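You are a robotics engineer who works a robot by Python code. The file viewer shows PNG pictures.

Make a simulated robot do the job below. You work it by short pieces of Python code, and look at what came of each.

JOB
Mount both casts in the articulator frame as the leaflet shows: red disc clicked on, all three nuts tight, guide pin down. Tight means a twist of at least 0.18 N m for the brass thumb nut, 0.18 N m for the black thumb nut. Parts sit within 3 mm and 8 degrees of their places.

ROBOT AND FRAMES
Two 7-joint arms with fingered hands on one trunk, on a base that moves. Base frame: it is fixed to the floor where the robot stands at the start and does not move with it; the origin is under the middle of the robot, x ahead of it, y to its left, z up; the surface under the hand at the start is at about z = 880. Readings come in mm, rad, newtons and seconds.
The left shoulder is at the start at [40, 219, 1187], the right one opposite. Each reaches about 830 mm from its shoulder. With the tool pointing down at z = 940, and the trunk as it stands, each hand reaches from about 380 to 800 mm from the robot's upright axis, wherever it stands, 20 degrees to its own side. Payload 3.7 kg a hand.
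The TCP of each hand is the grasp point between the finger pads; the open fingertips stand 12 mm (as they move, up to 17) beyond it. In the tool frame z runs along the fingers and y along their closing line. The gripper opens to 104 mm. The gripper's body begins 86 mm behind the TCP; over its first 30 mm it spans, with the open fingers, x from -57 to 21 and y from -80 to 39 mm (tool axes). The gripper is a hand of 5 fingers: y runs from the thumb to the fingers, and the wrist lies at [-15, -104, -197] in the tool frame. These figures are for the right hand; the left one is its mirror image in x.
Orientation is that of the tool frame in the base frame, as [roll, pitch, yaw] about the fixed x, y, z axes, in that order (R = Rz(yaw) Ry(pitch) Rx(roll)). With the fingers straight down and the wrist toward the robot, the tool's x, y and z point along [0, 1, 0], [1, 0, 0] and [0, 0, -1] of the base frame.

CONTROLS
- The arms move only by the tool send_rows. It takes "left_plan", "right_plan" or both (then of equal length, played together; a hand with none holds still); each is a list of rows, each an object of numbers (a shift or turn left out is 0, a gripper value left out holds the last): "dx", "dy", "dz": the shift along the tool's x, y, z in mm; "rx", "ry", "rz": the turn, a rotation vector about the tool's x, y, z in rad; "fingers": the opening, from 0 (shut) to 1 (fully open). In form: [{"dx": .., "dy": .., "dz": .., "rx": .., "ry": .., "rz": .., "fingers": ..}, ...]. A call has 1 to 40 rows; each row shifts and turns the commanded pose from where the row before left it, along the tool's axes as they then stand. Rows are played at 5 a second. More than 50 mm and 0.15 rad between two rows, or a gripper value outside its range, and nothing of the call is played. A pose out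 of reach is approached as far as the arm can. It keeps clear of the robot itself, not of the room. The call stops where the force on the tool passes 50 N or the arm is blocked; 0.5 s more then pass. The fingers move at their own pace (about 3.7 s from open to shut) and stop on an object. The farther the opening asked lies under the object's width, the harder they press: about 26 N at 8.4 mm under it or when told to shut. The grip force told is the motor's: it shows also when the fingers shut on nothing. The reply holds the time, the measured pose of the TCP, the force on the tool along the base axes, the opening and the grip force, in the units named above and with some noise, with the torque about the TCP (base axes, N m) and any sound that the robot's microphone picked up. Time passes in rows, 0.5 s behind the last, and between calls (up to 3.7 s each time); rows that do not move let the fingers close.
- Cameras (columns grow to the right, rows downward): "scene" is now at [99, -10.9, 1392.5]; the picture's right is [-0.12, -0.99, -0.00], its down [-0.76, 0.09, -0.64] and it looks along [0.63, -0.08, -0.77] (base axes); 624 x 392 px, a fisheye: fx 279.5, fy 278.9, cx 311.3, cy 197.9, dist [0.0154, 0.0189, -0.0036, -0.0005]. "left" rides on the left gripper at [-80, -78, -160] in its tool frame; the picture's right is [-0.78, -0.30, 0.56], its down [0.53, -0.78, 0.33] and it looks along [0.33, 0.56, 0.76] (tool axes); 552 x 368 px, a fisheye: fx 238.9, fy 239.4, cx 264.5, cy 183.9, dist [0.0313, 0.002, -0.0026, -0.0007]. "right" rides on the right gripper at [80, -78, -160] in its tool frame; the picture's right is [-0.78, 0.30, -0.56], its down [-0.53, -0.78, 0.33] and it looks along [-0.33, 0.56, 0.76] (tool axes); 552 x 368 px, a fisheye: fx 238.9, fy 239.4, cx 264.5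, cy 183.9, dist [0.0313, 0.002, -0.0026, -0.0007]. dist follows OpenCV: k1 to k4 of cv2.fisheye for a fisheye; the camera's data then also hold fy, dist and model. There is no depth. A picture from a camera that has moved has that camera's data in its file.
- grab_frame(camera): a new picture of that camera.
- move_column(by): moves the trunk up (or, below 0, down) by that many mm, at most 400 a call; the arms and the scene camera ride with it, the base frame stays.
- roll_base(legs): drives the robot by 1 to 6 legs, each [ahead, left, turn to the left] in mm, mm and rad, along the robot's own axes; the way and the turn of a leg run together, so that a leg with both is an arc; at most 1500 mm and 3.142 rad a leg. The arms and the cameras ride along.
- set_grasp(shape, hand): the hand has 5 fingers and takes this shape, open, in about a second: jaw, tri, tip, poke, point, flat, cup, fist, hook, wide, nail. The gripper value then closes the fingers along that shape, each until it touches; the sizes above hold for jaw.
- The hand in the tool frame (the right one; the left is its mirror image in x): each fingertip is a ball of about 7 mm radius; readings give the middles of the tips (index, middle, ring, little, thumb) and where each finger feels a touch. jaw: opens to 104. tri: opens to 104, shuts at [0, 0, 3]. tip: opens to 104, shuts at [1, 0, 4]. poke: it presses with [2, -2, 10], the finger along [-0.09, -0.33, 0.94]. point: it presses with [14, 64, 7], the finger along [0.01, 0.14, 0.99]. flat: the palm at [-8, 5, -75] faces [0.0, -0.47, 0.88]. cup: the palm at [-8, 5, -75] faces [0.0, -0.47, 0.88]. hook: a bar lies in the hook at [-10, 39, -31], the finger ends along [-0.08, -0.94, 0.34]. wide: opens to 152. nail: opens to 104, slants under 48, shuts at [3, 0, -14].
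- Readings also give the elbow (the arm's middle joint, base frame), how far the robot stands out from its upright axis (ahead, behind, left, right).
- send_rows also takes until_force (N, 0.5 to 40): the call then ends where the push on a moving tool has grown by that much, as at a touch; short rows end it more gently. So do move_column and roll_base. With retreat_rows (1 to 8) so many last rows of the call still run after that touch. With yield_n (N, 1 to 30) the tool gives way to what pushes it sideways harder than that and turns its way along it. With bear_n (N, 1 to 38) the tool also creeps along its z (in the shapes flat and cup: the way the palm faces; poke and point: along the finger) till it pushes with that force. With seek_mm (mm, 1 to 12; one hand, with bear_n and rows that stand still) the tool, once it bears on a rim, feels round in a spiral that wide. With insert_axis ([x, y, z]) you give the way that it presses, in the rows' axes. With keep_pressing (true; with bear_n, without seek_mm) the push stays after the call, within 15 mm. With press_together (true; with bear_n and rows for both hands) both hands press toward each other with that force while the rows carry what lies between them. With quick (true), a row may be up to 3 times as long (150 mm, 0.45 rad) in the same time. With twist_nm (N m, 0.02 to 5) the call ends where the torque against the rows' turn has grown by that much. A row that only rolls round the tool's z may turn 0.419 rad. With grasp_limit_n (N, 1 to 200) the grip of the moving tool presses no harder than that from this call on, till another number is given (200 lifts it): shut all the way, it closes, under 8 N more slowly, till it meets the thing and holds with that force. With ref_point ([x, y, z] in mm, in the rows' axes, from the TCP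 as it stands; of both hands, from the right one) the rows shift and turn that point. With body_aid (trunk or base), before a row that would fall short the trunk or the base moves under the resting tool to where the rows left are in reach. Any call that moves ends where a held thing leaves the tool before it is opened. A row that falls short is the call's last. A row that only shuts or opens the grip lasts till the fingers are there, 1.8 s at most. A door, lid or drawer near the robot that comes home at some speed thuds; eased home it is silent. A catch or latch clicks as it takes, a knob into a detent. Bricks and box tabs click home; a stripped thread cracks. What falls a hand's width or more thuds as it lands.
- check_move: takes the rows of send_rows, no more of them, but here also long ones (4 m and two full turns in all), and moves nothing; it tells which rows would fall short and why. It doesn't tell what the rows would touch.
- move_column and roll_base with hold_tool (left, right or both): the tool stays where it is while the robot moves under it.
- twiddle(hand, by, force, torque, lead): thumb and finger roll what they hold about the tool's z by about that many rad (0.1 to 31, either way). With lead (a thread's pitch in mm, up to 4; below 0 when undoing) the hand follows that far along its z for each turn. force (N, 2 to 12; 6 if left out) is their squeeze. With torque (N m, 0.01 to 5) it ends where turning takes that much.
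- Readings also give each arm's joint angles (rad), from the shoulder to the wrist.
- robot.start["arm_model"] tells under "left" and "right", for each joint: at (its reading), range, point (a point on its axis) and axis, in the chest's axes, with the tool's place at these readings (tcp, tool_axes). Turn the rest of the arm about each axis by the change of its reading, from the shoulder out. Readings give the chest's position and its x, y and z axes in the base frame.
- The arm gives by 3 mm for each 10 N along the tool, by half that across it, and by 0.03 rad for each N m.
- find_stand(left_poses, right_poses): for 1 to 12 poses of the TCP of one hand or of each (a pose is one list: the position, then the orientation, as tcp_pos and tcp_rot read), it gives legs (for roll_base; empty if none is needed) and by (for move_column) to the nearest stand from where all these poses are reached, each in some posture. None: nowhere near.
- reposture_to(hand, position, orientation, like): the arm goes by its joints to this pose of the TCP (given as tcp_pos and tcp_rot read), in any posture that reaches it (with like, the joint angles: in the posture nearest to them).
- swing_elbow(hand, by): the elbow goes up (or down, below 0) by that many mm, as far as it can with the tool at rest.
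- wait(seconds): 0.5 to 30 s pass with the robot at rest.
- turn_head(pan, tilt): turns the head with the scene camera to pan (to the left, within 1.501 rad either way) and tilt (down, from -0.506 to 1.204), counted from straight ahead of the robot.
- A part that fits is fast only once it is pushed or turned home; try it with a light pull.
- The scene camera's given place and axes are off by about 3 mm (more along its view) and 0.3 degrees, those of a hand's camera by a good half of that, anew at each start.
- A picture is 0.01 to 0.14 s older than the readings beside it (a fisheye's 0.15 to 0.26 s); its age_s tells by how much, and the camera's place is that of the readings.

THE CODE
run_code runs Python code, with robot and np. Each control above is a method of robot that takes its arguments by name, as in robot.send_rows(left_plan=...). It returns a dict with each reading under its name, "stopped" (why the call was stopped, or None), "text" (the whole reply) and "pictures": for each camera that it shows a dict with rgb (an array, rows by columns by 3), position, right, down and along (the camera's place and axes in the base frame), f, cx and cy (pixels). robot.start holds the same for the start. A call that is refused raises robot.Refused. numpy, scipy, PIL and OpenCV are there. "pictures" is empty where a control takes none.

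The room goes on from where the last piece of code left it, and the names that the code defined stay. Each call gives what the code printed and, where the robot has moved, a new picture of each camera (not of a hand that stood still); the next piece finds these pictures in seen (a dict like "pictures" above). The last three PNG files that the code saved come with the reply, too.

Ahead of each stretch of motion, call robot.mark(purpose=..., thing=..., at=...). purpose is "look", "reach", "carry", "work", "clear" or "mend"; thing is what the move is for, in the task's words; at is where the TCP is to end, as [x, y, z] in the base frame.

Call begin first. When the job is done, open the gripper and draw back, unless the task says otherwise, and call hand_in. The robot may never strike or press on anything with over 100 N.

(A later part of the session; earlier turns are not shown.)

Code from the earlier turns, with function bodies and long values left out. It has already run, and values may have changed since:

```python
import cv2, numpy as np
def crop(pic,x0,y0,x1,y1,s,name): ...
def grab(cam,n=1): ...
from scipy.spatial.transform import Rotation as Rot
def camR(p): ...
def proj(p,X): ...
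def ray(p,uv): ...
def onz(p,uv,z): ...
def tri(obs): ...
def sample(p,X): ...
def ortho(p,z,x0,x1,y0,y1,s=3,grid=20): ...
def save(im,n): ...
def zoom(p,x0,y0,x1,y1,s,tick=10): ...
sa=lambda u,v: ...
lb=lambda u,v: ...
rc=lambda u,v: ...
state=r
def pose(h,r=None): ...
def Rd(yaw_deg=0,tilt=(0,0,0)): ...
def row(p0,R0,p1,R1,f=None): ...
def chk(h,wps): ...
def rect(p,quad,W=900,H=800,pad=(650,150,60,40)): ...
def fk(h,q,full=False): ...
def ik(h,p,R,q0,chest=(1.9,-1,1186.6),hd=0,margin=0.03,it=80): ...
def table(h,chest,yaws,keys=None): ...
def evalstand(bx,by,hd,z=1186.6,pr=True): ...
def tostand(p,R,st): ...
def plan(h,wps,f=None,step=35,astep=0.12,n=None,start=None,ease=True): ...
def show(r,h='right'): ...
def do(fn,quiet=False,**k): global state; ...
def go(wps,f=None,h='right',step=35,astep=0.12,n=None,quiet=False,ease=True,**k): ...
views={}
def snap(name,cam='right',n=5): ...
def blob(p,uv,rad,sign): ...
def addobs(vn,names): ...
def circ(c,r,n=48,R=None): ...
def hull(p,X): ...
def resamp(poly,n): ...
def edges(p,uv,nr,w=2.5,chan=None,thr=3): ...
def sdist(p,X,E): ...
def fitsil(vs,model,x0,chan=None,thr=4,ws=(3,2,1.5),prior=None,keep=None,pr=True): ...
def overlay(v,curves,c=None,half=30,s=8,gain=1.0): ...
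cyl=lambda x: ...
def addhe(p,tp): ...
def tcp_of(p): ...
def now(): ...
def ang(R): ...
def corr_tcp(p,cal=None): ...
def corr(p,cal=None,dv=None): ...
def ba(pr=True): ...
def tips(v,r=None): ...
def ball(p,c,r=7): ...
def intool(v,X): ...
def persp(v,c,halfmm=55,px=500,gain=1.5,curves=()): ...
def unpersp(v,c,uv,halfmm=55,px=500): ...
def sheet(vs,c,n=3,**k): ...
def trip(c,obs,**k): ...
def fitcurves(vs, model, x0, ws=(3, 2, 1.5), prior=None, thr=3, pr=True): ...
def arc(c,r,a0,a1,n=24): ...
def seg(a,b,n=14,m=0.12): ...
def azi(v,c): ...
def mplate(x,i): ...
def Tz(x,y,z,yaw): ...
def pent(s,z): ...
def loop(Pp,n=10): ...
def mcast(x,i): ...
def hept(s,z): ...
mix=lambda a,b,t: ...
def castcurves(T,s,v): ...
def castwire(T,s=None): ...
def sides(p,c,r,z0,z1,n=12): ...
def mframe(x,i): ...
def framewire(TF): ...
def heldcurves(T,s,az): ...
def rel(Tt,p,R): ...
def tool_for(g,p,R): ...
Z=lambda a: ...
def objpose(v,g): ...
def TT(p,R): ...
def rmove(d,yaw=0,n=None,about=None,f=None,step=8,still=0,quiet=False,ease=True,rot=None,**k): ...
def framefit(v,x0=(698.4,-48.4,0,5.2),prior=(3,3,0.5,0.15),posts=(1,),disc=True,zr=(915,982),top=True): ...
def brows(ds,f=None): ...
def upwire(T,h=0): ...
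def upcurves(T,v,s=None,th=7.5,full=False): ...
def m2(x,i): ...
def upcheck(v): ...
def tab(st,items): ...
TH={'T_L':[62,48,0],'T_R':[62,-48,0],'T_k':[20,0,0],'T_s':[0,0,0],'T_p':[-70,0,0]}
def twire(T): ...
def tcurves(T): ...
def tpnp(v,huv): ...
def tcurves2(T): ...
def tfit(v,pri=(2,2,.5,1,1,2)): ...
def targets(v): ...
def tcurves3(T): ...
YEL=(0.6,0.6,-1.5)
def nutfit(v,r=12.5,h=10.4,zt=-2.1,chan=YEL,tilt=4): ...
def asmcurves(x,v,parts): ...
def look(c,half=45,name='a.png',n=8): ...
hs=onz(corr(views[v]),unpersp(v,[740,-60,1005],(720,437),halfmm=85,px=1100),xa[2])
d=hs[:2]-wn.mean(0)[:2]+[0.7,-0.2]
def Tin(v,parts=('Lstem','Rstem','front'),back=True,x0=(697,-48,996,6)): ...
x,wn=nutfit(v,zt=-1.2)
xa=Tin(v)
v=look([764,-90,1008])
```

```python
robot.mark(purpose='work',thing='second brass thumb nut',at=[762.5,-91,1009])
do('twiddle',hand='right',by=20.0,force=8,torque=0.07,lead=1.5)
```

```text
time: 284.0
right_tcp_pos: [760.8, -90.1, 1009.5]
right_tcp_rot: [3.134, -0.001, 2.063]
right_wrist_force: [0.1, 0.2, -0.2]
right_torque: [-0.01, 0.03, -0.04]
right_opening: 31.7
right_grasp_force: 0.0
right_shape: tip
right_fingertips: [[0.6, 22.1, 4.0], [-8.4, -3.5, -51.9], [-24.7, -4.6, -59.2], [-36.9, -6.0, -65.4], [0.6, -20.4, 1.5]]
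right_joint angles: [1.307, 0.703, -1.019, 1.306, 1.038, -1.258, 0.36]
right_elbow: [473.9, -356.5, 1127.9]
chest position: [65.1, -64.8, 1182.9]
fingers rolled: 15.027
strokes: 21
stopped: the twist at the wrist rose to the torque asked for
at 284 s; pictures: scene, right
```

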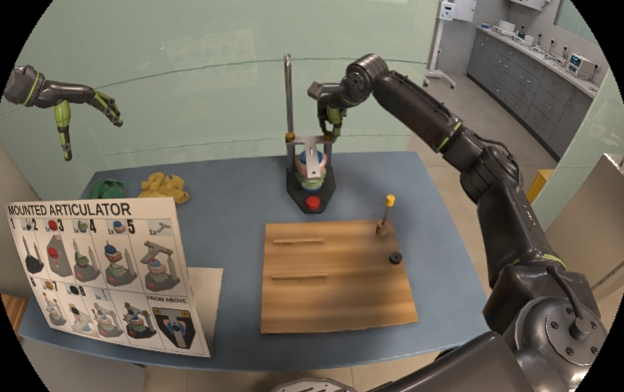

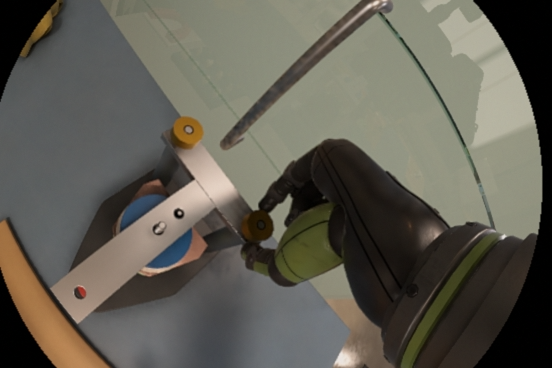

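```python
v=look([764,-90,1008]);x,wn=nutfit(v,zt=pose('right')[0][2]-1010.5);print('nut',wn[48:].mean(0),wn[:48].mean(0))
xa=Tin(v);print(Tz(*xa)(TH['T_R']))
```

```text
fit [0.41 3.74 0.58 0.57 0.6 ] n [66] med [np.float64(0.13)]
nut [763.9  -87.91 998.54] [ 763.98  -87.99 1008.94]
fit [695.56 -46.5  995.05   5.53] n [52] med [0.08]
[761.9  -88.31 995.05]
at 284 s; pictures: a.png
```

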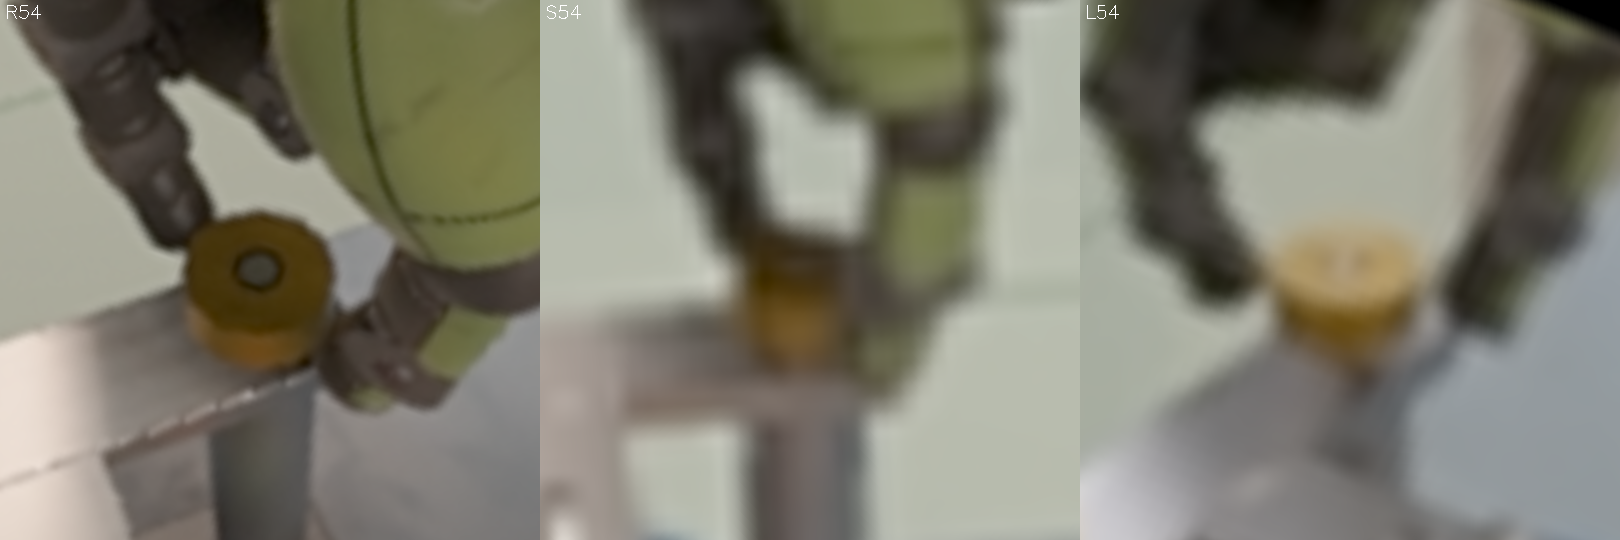

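```python
do('send_rows',right_plan=[{'dx':0.3,'dy':1.0,'dz':1.2,'fingers':26/104},{'fingers':0},{}],grasp_limit_n=30)
do('send_rows',right_plan=[{'rz':0.035}]*28,twist_nm=0.25)
v=look([764,-90,1008])
```

```text
time: 285.5
right_tcp_pos: [763.8, -89.9, 1009.5]
right_tcp_rot: [3.134, -0.001, 2.06]
right_wrist_force: [0.6, -1.1, 0.9]
right_mean force: [1.51, -0.75, 0.43]
right_torque: [0.04, -0.04, -0.04]
right_opening: 16.3
right_grasp_force: 25.8
right_shape: tip
right_fingertips: [[-0.7, 15.5, 4.0], [-7.8, -4.5, -54.9], [-24.4, -7.3, -62.0], [-36.0, -7.8, -67.0], [0.8, -16.6, 2.9]]
right_touch: [[1.5, 13.0, 3.8], -, -, -, [-0.1, -12.7, 2.3]]
right_joint angles: [1.306, 0.702, -1.019, 1.304, 1.037, -1.255, 0.361]
right_elbow: [472.1, -351.4, 1127.8]
right joints allow a turn about the tool's z of: [1.745, -1.047]
chest position: [65.0, -65.0, 1182.9]
time: 289.5
right_tcp_pos: [762.4, -90.1, 1008.8]
right_tcp_rot: [3.133, -0.006, 1.651]
right_wrist_force: [0.0, 0.0, 0.2]
right_torque: [0.04, -0.02, 0.3]
right_opening: 15.3
right_grasp_force: 26.1
right_shape: tip
right_fingertips: [[-0.3, 15.3, 3.7], [-9.0, -2.2, -59.2], [-26.0, -3.4, -66.0], [-36.5, -4.6, -70.1], [-3.1, -16.3, 2.0]]
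right_touch: [[0.2, 12.0, 3.8], -, -, -, [-2.3, -12.5, 1.9]]
right_joint angles: [1.314, 0.644, -1.052, 1.351, 0.785, -1.428, 0.845]
right_elbow: [479.2, -333.4, 1125.6]
right joints allow a turn about the tool's z of: [1.396, -1.396]
chest position: [65.0, -64.7, 1182.9]
stopped in row 13 (right hand): the torque grew by the amount asked; the commanded pose is now the measured one
at 290 s; pictures: scene, right, a.png
```

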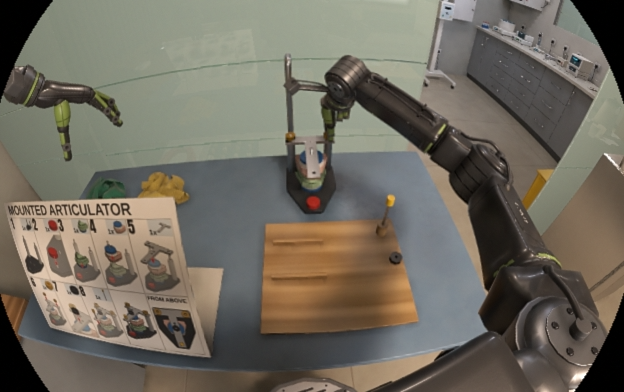

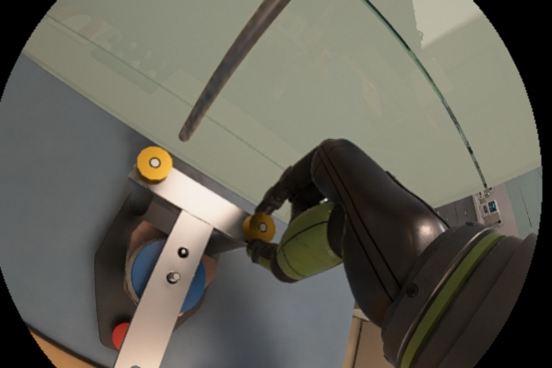

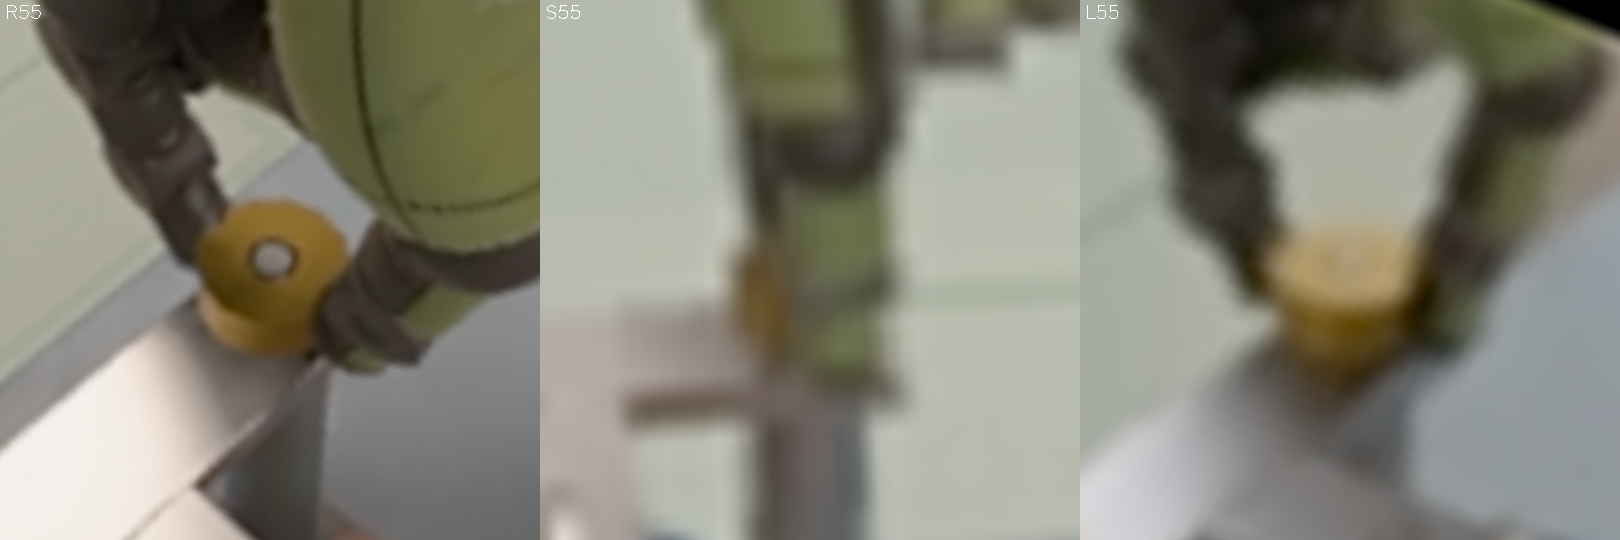

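```python
BLK=(-1,-0.5,0)
xb=fitsil(['R13','R14','R9','R7','R21','L0'],cyl,[473,-230.5,889,903,12],chan=BLK)
save(sheet(['R13','R14','R9','R7','R21','L0'],xb[:3]+[0,0,7],n=3,px=400,halfmm=25,gain=2.0,curves=[cyl(xb)]),'a.png')
RB=Rd(47);nb=np.array([xb[0],xb[1],901.3])
p,R=pose('right')
wps=[(p+[-3,0,40],R),([600,-160,1068],Rd(30)),([466,-236,1045],RB),(nb+[-2,-2,70],RB),(nb+[0,0,32],RB)]
o=chk('right',wps+[(nb,RB)]);print(o['text'])
q=np.array(state['right_joint angles']);ch=np.array(state['chest position'])
for w in wps+[(nb,RB)]:
    q,e=ik('right',w[0],w[1],q,ch,0.352);print(q,(Rot.from_euler('z',0.352).apply(fk('right',q,True)[2][3][0])+ch).round())
```

```text
fit [ 472.97 -231.26  891.72  902.85   13.01] n [70, 65, 70, 68, 39, 70] med [np.float64(0.37), np.float64(0.73), np.float64(0.24), np.float64(0.33), np.float64(0.68), np.float64(0.13)]
every row is in reach
right fingertips at the last pose, as now bent (base frame): [[483.0, -217.0, 896.0], [478.0, -235.0, 959.0], [489.0, -249.0, 966.0], [496.0, -257.0, 970.0], [464.0, -241.0, 898.0]]
[ 1.38  0.64 -1.03  1.34  0.82 -1.49  0.81] [ 482. -330. 1144.]
[ 1.22  1.13 -0.86  2.05  1.22 -1.47  0.63] [ 408. -470. 1146.]
[ 1.    1.82 -0.81  2.45  1.66 -0.97  0.26] [ 239. -564. 1230.]
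[ 0.87  1.78 -1.02  2.45  1.34 -0.76  0.35] [ 254. -562. 1224.]
[ 0.81  1.73 -1.12  2.43  1.15 -0.68  0.43] [ 267. -559. 1213.]
[ 0.77  1.69 -1.19  2.4   1.   -0.63  0.5 ] [ 277. -557. 1203.]
at 290 s; pictures: scene, a.png
```

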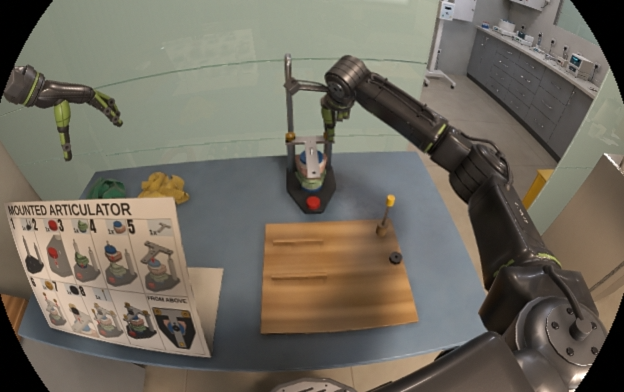

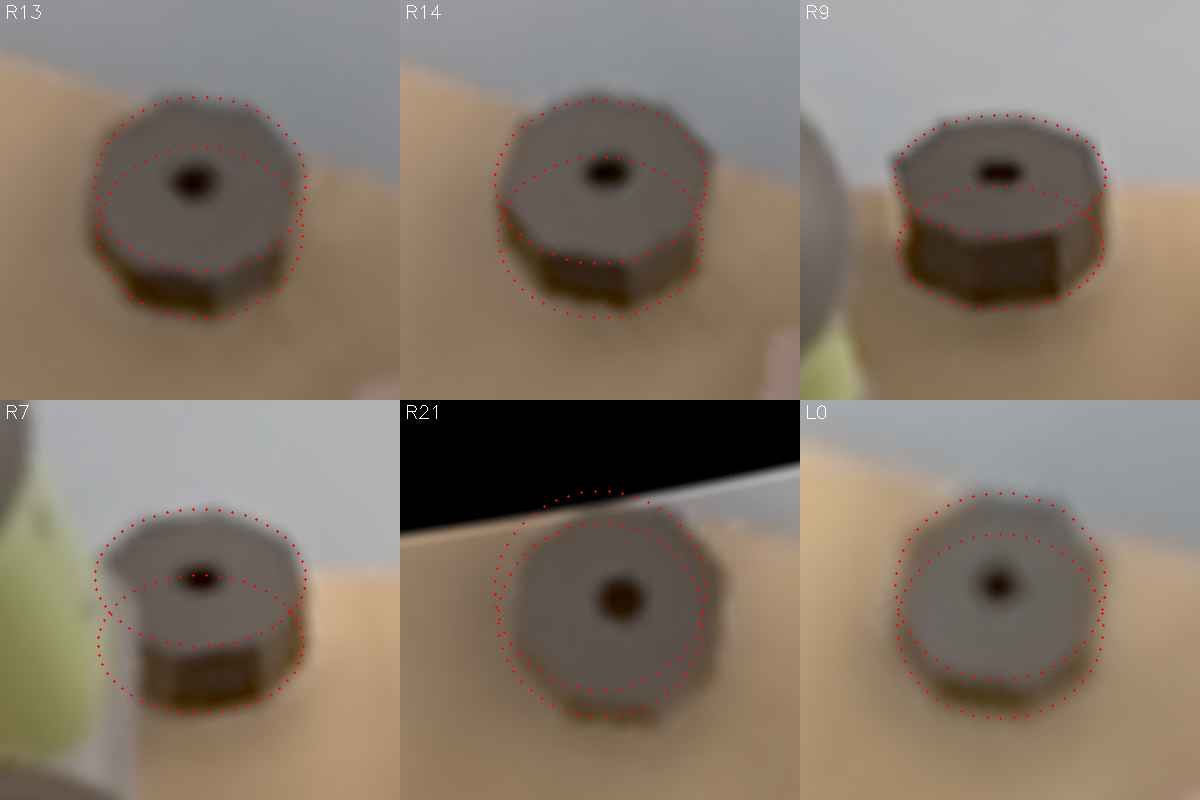

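```python
cb=xb[:3]+[0,0,7]
for v_,c_,us in(('R9',(999,172),[(967,238),(1058,231),(893,160)]),('R13',(193,183),[(212,275),(280,245)]),('R14',(606,173),[(626,264),(545,252),(716,158)])):
    c0=onz(corr(views[v_]),unpersp(v_,cb,c_,halfmm=25,px=400),902.8)
    for u in us:
        d=onz(corr(views[v_]),unpersp(v_,cb,u,halfmm=25,px=400),902.8)-c0;print(v_,c0,np.hypot(*d[:2]).round(1),'flat normal',((np.degrees(np.arctan2(d[1],d[0]))+22.5)%45).round(1))
```

```text
R9 [ 473.11 -231.52  902.8 ] 14.2 flat normal 11.1
R9 [ 473.11 -231.52  902.8 ] 14.1 flat normal 11.4
R9 [ 473.11 -231.52  902.8 ] 13.5 flat normal 15.4
R13 [ 473.66 -230.7   902.8 ] 13.6 flat normal 13.6
R13 [ 473.66 -230.7   902.8 ] 13.9 flat normal 8.2
R14 [ 472.74 -232.48  902.8 ] 14.3 flat normal 12.7
R14 [ 472.74 -232.48  902.8 ] 14.3 flat normal 17.5
R14 [ 472.74 -232.48  902.8 ] 13.9 flat normal 13.3
at 290 s; pictures: none, as the robot has not moved
```

```python
RB=Rd(54)
wps=[(p+[-3,0,40],R),([600,-160,1068],Rd(30)),([463,-240,1045],RB),(nb+[-5,-6,75],RB),(nb+[0,0,32],RB)]
o=chk('right',wps+[(nb,RB)]);print(o['text'])
if 'every row' in o['text']:
    robot.mark(purpose='clear',thing='second brass thumb nut',at=[float(a) for a in wps[0][0]])
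    do('send_rows',True,right_plan=[{'fingers':37/104}])
    robot.mark(purpose='reach',thing='black thumb nut',at=[float(a) for a in nb])
    do('send_rows',right_plan=plan('right',wps,step=26,astep=0.135)+[{}])
```

```text
every row is in reach
right fingertips at the last pose, as now bent (base frame): [[482.0, -216.0, 896.0], [479.0, -235.0, 959.0], [491.0, -246.0, 966.0], [499.0, -254.0, 970.0], [466.0, -242.0, 898.0]]
time: 296.4
right_tcp_pos: [473.1, -230.2, 931.6]
right_tcp_rot: [3.141, 0.0, 2.518]
right_wrist_force: [0.0, 0.1, -1.3]
right_torque: [0.01, 0.01, -0.03]
right_opening: 37.9
right_grasp_force: 0.0
right_shape: tip
right_fingertips: [[0.4, 26.6, 3.6], [-9.3, -3.4, -48.0], [-24.8, -7.4, -54.7], [-36.9, -7.9, -62.5], [-1.6, -26.5, 3.0]]
right_joint angles: [0.838, 1.723, -1.121, 2.389, 1.319, -0.665, 0.183]
right_elbow: [270.3, -560.9, 1211.9]
right joints allow a turn about the tool's z of: [0.349, -3.665]
chest position: [62.5, -66.6, 1182.1]
at 296 s; pictures: scene, right
```

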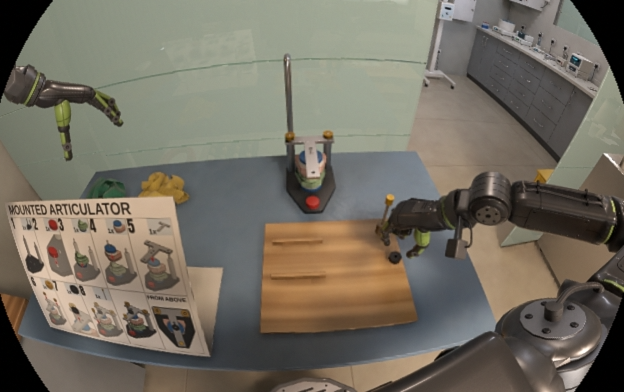

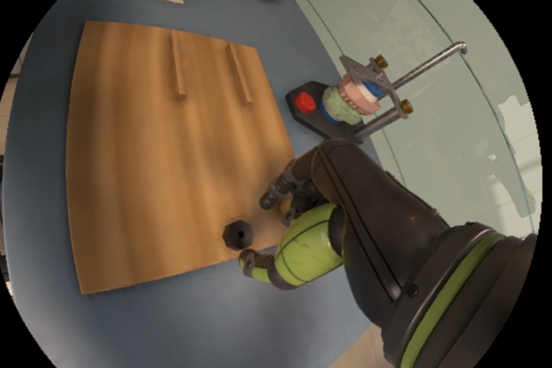

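```python
v=look([505,-222,960],half=90)
xb2=fitsil([v],cyl,xb,chan=BLK,prior=[3,3,.2,.2,.1])
save(sheet([v],[473,-231,905],n=1,px=700,halfmm=50,gain=1.8,curves=[cyl(xb2),tips(v)]),'b.png')
```

```text
fit [ 471.26 -229.54  891.69  902.89   13.03] n [70] med [np.float64(0.21)]
at 296 s; pictures: a.png, b.png
```

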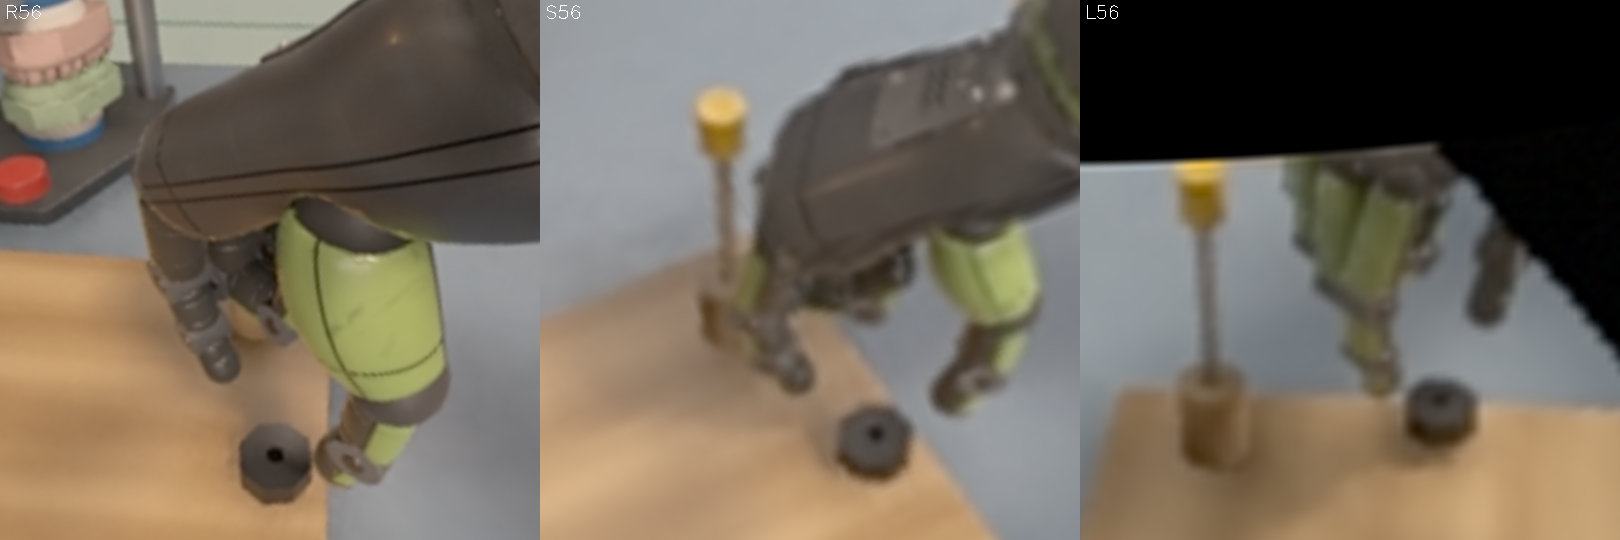

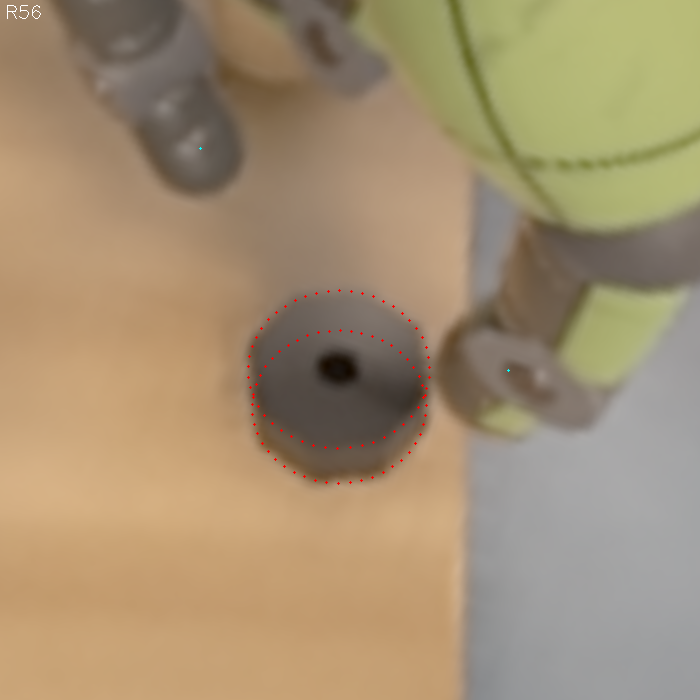

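```python
RB=Rd(56);nb=np.array([471.0,-230.6,901.2])
do('send_rows',right_plan=plan('right',[(nb,RB)],step=8)+[{}])
R57=snap('R57x',n=6);x,wn=nutfit('R57x',r=13.05,h=11.1,chan=BLK,tilt=.1,zt=pose('right')[0][2]-902.8)
save(sheet(['R57x'],[473,-231,905],n=1,px=600,halfmm=45,gain=1.8,curves=[wn,tips('R57x')]),'b.png')
```

```text
time: 298.0
right_tcp_pos: [472.2, -232.5, 902.2]
right_tcp_rot: [3.142, -0.001, 2.544]
right_wrist_force: [0.1, 0.3, 0.7]
right_torque: [0.0, -0.02, 0.0]
right_opening: 37.9
right_grasp_force: 0.0
right_shape: tip
right_fingertips: [[0.4, 26.6, 3.6], [-9.3, -3.4, -48.0], [-24.8, -7.4, -54.7], [-36.9, -7.9, -62.5], [-1.6, -26.5, 3.0]]
right_joint angles: [0.778, 1.691, -1.182, 2.354, 1.236, -0.586, 0.169]
right_elbow: [278.5, -558.7, 1202.3]
right joints allow a turn about the tool's z of: [0.524, -3.491]
chest position: [62.5, -66.6, 1182.1]
fit [ 0.45  1.59 -0.8  -0.    0.  ] n [70] med [np.float64(0.25)]
at 298 s; pictures: scene, right, b.png
```

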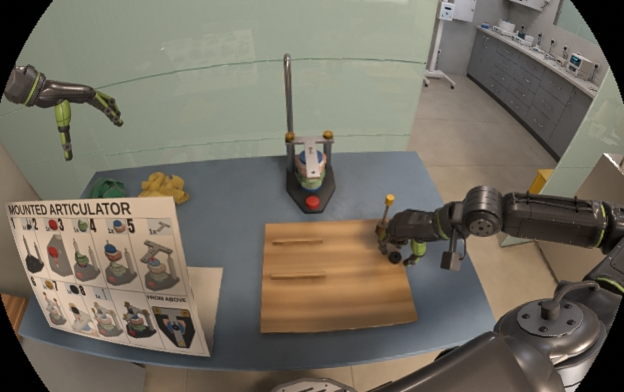

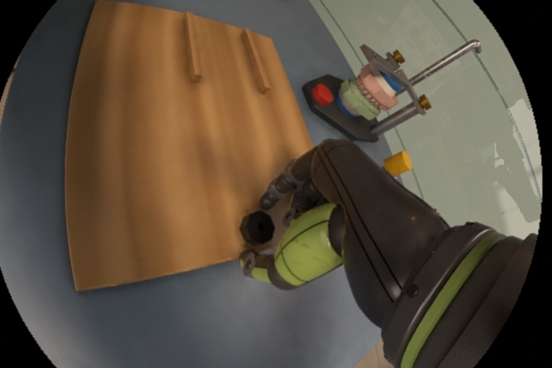

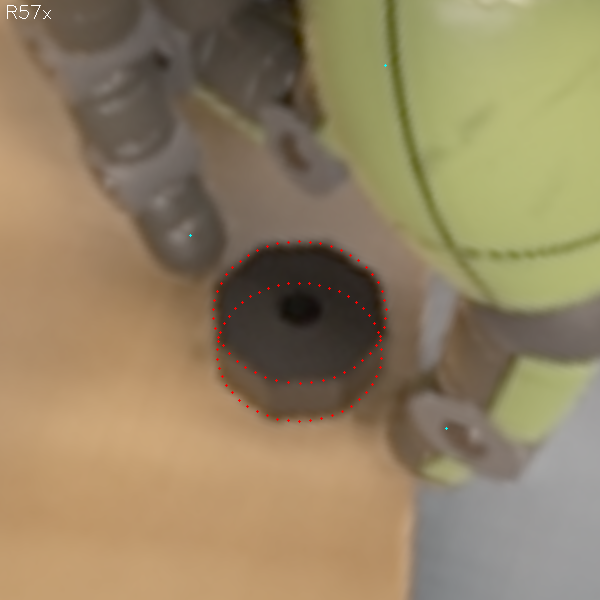

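```python
do('send_rows',right_plan=[{'dz':0.8,'fingers':30/104},{'fingers':10/104},{}],grasp_limit_n=12)
if state['right_grasp_force']>5 and state['right_opening']>15:
    robot.mark(purpose='carry',thing='black thumb nut',at=[697,-49,1013])
    RP=Rd(28)
    do('send_rows',right_plan=plan('right',[([466,-234,965],RB),([468,-212,1040],Rd(54)),([600,-105,1068],Rd(38)),([696.3,-49.8,1040],RP)],step=26)+[{},{}])
```

```text
time: 300.6
right_tcp_pos: [472.5, -231.0, 900.9]
right_tcp_rot: [3.142, -0.001, 2.544]
right_wrist_force: [0.1, -0.7, 1.6]
right_mean force: [0.02, -0.01, 0.46]
right_torque: [-0.01, 0.0, -0.04]
right_opening: 23.9
right_grasp_force: 11.6
right_shape: tip
right_fingertips: [[1.5, 16.9, 3.7], [-9.4, -1.6, -58.5], [-24.8, -5.2, -65.3], [-37.5, -4.8, -70.3], [-0.3, -18.8, 2.1]]
right_touch: [[0.8, 13.3, 3.3], -, -, -, [0.9, -12.5, 1.9]]
right_joint angles: [0.778, 1.684, -1.182, 2.353, 1.227, -0.588, 0.176]
right_elbow: [275.8, -560.1, 1200.4]
right joints allow a turn about the tool's z of: [0.524, -3.491]
chest position: [62.3, -66.6, 1182.1]
time: 305.9
right_tcp_pos: [694.9, -48.9, 1040.7]
right_tcp_rot: [3.134, 0.0, 2.064]
right_wrist_force: [-0.6, 0.4, 0.3]
right_mean force: [0.0, 0.1, 0.16]
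right_torque: [-0.02, 0.0, -0.02]
right_opening: 23.6
right_grasp_force: 12.1
right_shape: tip
right_fingertips: [[0.5, 18.2, 4.0], [-9.4, -1.6, -58.5], [-24.7, -5.3, -66.1], [-37.5, -4.8, -70.3], [1.0, -17.9, 2.0]]
right_touch: [[1.3, 13.0, 4.1], -, -, -, [1.0, -13.5, 3.2]]
right_joint angles: [1.321, 0.698, -1.009, 1.578, 0.988, -1.424, 0.597]
right_elbow: [474.6, -353.5, 1130.8]
right joints allow a turn about the tool's z of: [2.094, -1.571]
chest position: [64.7, -65.1, 1181.8]
at 306 s; pictures: scene, right
```

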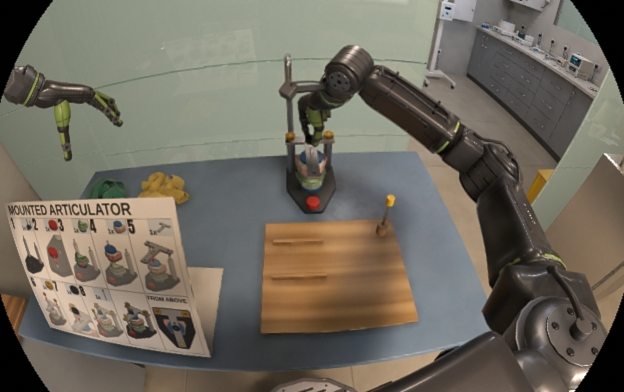

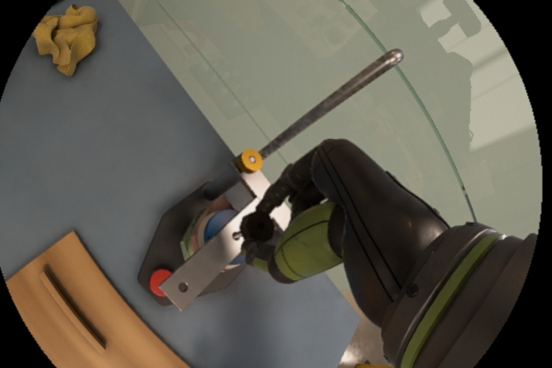

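```python
v=look([698,-48.5,1015],name='b.png')
def bfit(v,zt=-1):
    x,wn=nutfit(v,r=13.05,h=11.1,chan=BLK,zt=zt,tilt=2);print('nut',wn[48:].mean(0),wn[:48].mean(0));return x,wn
x,wn=bfit(v)
xa=fitcurves([v],lambda x,i:asmcurves(x,v,['Lstem2','Rstem2','front','Lend'])+[(Tz(*x)(arc(TH['T_p'],4.1,0,337,16)),None)],[697.5,-48.3,996,5.7],ws=(3,2,1.5),prior=[3,3,1,.3])
save(sheet([v],[690,-45,1005],n=1,px=1100,halfmm=90,gain=1.4,curves=[wn]+twire(Tz(*xa))[:2]),'a.png')
```

```text
fit [ 0.9   1.98 -0.99 -0.07 -0.44] n [58] med [np.float64(0.27)]
nut [ 696.32  -47.17 1030.6 ] [ 696.18  -47.14 1041.7 ]
fit [696.43 -48.16 995.19   5.61] n [55] med [0.2]
at 306 s; pictures: b.png, a.png
```

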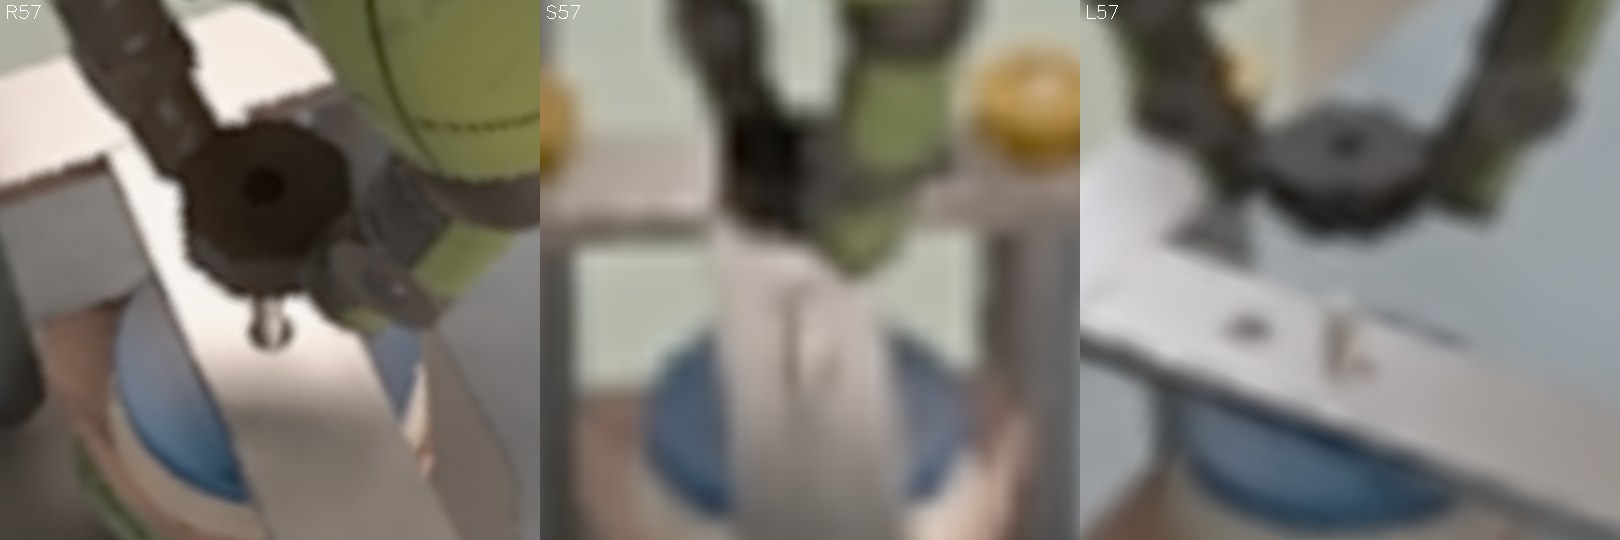

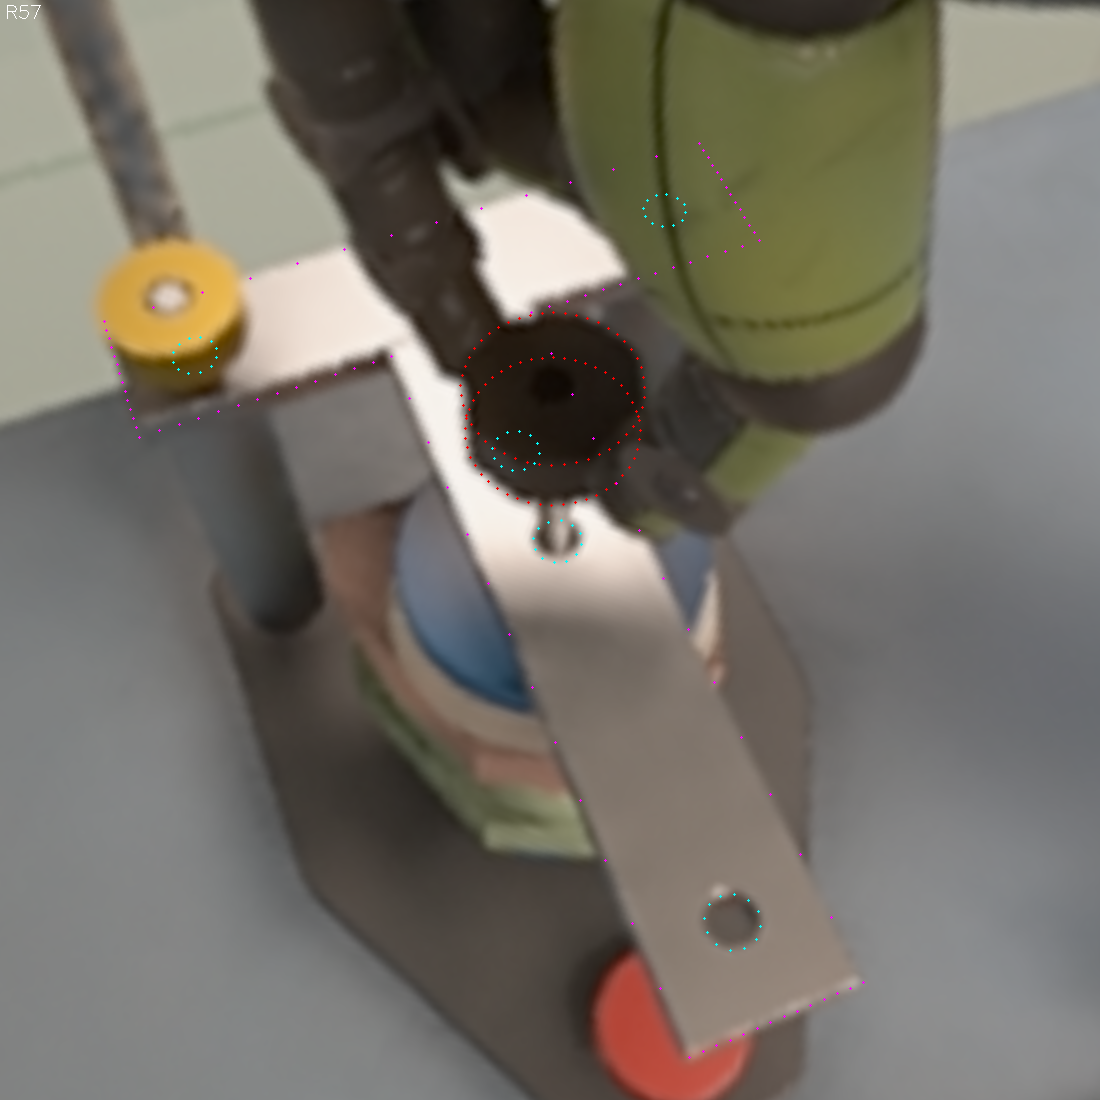

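```python
rmove([0.6,-0.7,-14],step=5,still=1)
```

```text
time: 307.0
right_tcp_pos: [695.7, -50.0, 1027.3]
right_tcp_rot: [3.134, 0.0, 2.064]
right_wrist_force: [-0.5, 0.2, -0.3]
right_torque: [0.0, -0.02, -0.03]
right_opening: 23.4
right_grasp_force: 11.7
right_shape: tip
right_fingertips: [[0.1, 16.8, 3.2], [-9.4, -1.6, -58.5], [-24.7, -5.3, -66.1], [-37.5, -4.8, -70.3], [2.7, -17.5, 3.1]]
right_touch: [[0.3, 12.6, 3.1], -, -, -, [1.2, -12.1, 3.1]]
right_joint angles: [1.293, 0.709, -1.012, 1.587, 0.974, -1.398, 0.599]
right_elbow: [470.9, -355.9, 1123.0]
right joints allow a turn about the tool's z of: [2.094, -1.571]
chest position: [64.7, -65.2, 1181.8]
at 307 s; pictures: scene, right
```

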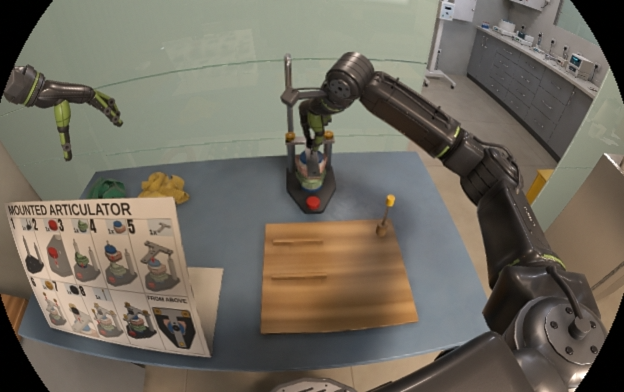

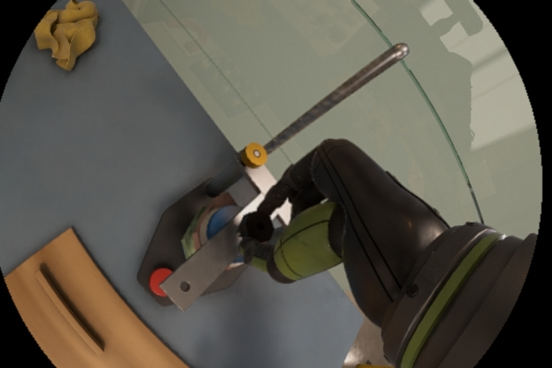

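```python
def Tin2(v,x0=(696.8,-48.3,995.5,5.6)):
    return fitcurves([v],lambda x,i:asmcurves(x,v,['Lstem2','Rstem2','front','Lend'])+[(Tz(*x)(arc(TH['T_p'],4.1,0,337,16)),None)],x0,ws=(3,2,1.5),prior=[3,3,1,.1])
v=look([698,-48.5,1010]);x,wn=bfit(v);xa=Tin2(v)
```

```text
fit [ 1.55  1.63 -1.06 -0.15  0.82] n [62] med [np.float64(0.42)]
nut [ 696.45  -47.76 1017.27] [ 696.42  -47.94 1028.37]
fit [696.9  -47.53 993.11   5.58] n [54] med [0.23]
at 307 s; pictures: a.png
```

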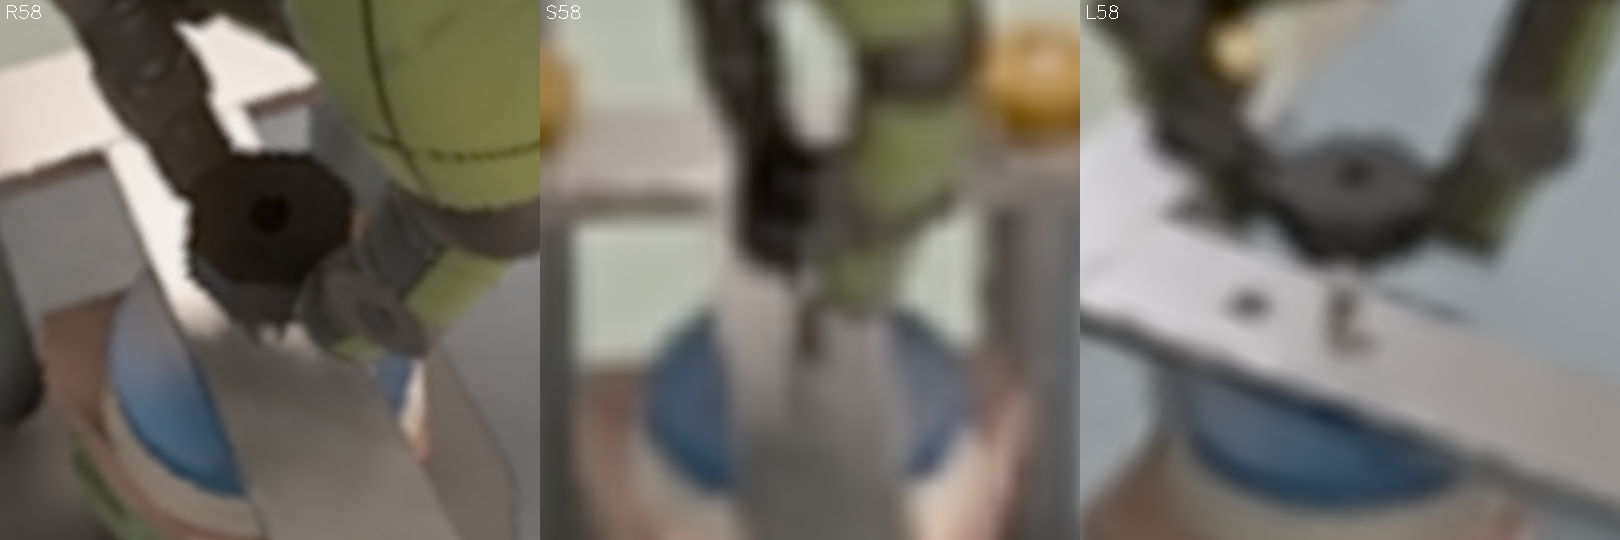

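```python
do('send_rows',right_plan=brows([[0.8,0.3,-1.4]]+[[0,0,-1.5]]*13),until_force=3)
v=look([698,-48.5,1008])
```

```text
time: 308.8
right_tcp_pos: [695.5, -50.7, 1021.3]
right_tcp_rot: [3.134, 0.0, 2.064]
right_wrist_force: [-0.3, -0.2, 2.4]
right_torque: [-0.03, -0.02, 0.04]
right_opening: 23.4
right_grasp_force: 12.2
right_shape: tip
right_fingertips: [[0.1, 16.8, 3.2], [-9.4, -1.6, -58.5], [-24.7, -5.3, -66.1], [-37.5, -4.8, -70.3], [1.2, -18.5, 2.6]]
right_touch: [[0.4, 13.3, 3.3], -, -, -, [1.6, -12.8, 2.7]]
right_joint angles: [1.281, 0.709, -1.014, 1.587, 0.967, -1.389, 0.599]
right_elbow: [470.7, -356.1, 1121.3]
right joints allow a turn about the tool's z of: [2.094, -1.745]
chest position: [64.5, -65.2, 1181.8]
stopped in row 7 (right hand): the force on the tool changed by as much as was asked; the commanded pose now lies on the row's line, as far along as the tool got
at 309 s; pictures: scene, right, a.png
```

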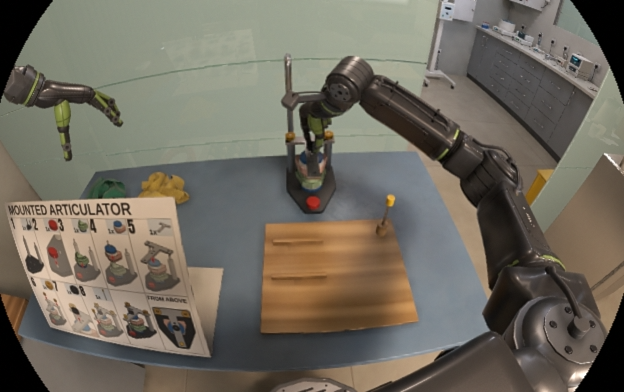

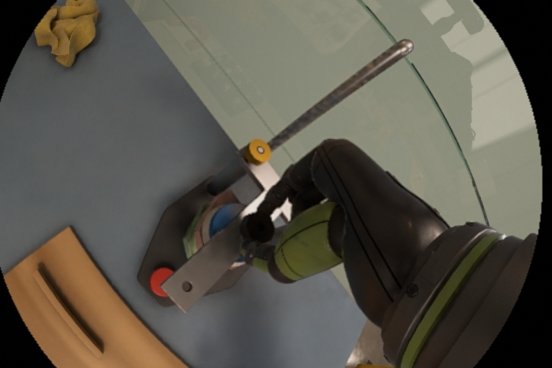

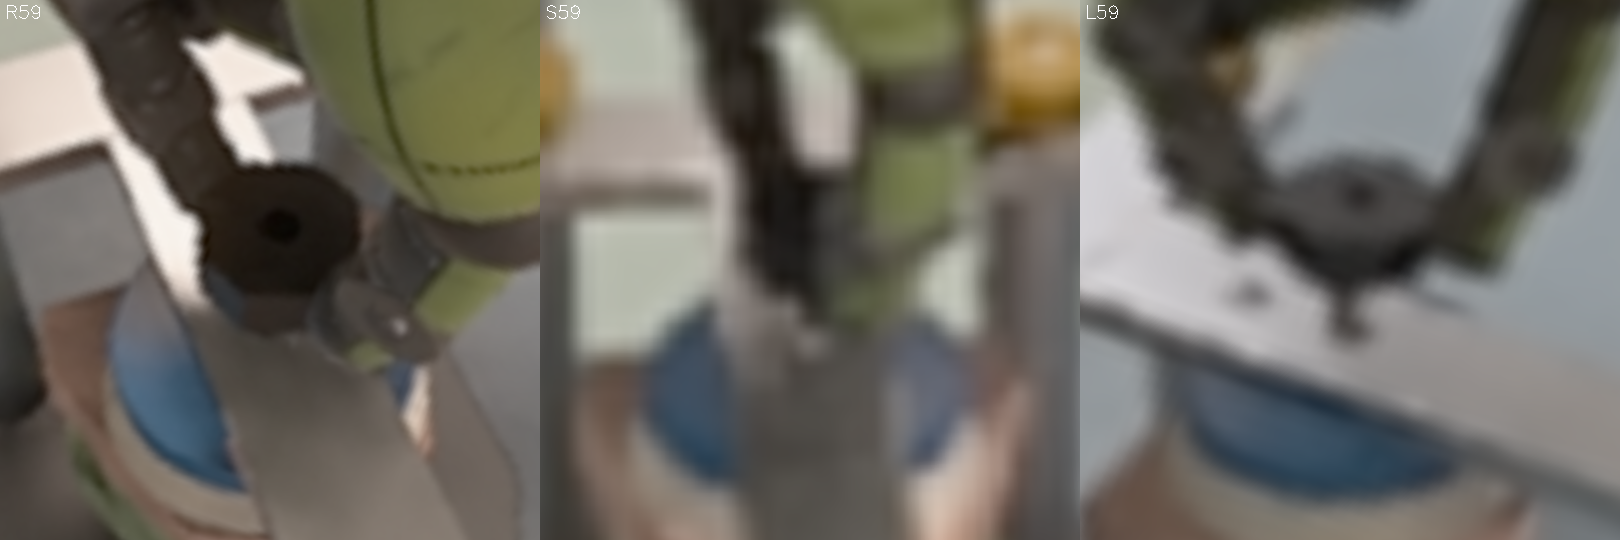

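```python
v=look([698,-48.5,1008],half=30,n=12);x,wn=bfit(v);xa=Tin2(v)
pc=corr(views[v]);h=blob(views[v],proj(pc,wn[:48].mean(0)),3.2,-1);print('hole',onz(pc,h,wn[:48,2].mean()))
xF=framefit(v,x0=(697,-48,-1,5.6),prior=(3,3,1,.1),top=False,disc=False,zr=(915,965))
nl=fitsil([v],cyl,[754,6,999.5,1009.8,12.5],chan=YEL,prior=[3,3,.5,.5,.1])
# stud in its hole, from the earlier clear view
save(np.hstack([ortho(corr(views[w]),z,680,715,-66,-31,14,0) for w,z in(('R51',995.5),('R51',1008),('R55',995.5),('R55',1008))]),'b.png')
```

```text
fit [ 0.63  1.57 -1.09 -0.32  0.34] n [59] med [np.float64(0.29)]
nut [ 696.66  -49.32 1011.3 ] [ 696.57  -49.45 1022.4 ]
fit [696.34 -47.77 995.25   5.55] n [55] med [0.23]
hole [ 696.19  -49.84 1022.4 ]
fit [697.3 -47.   -1.    5.6] n [27] med [0.05]
fit [ 754.96    6.96  999.31 1009.94   12.29] n [66] med [np.float64(0.12)]
at 309 s; pictures: a.png, b.png
```

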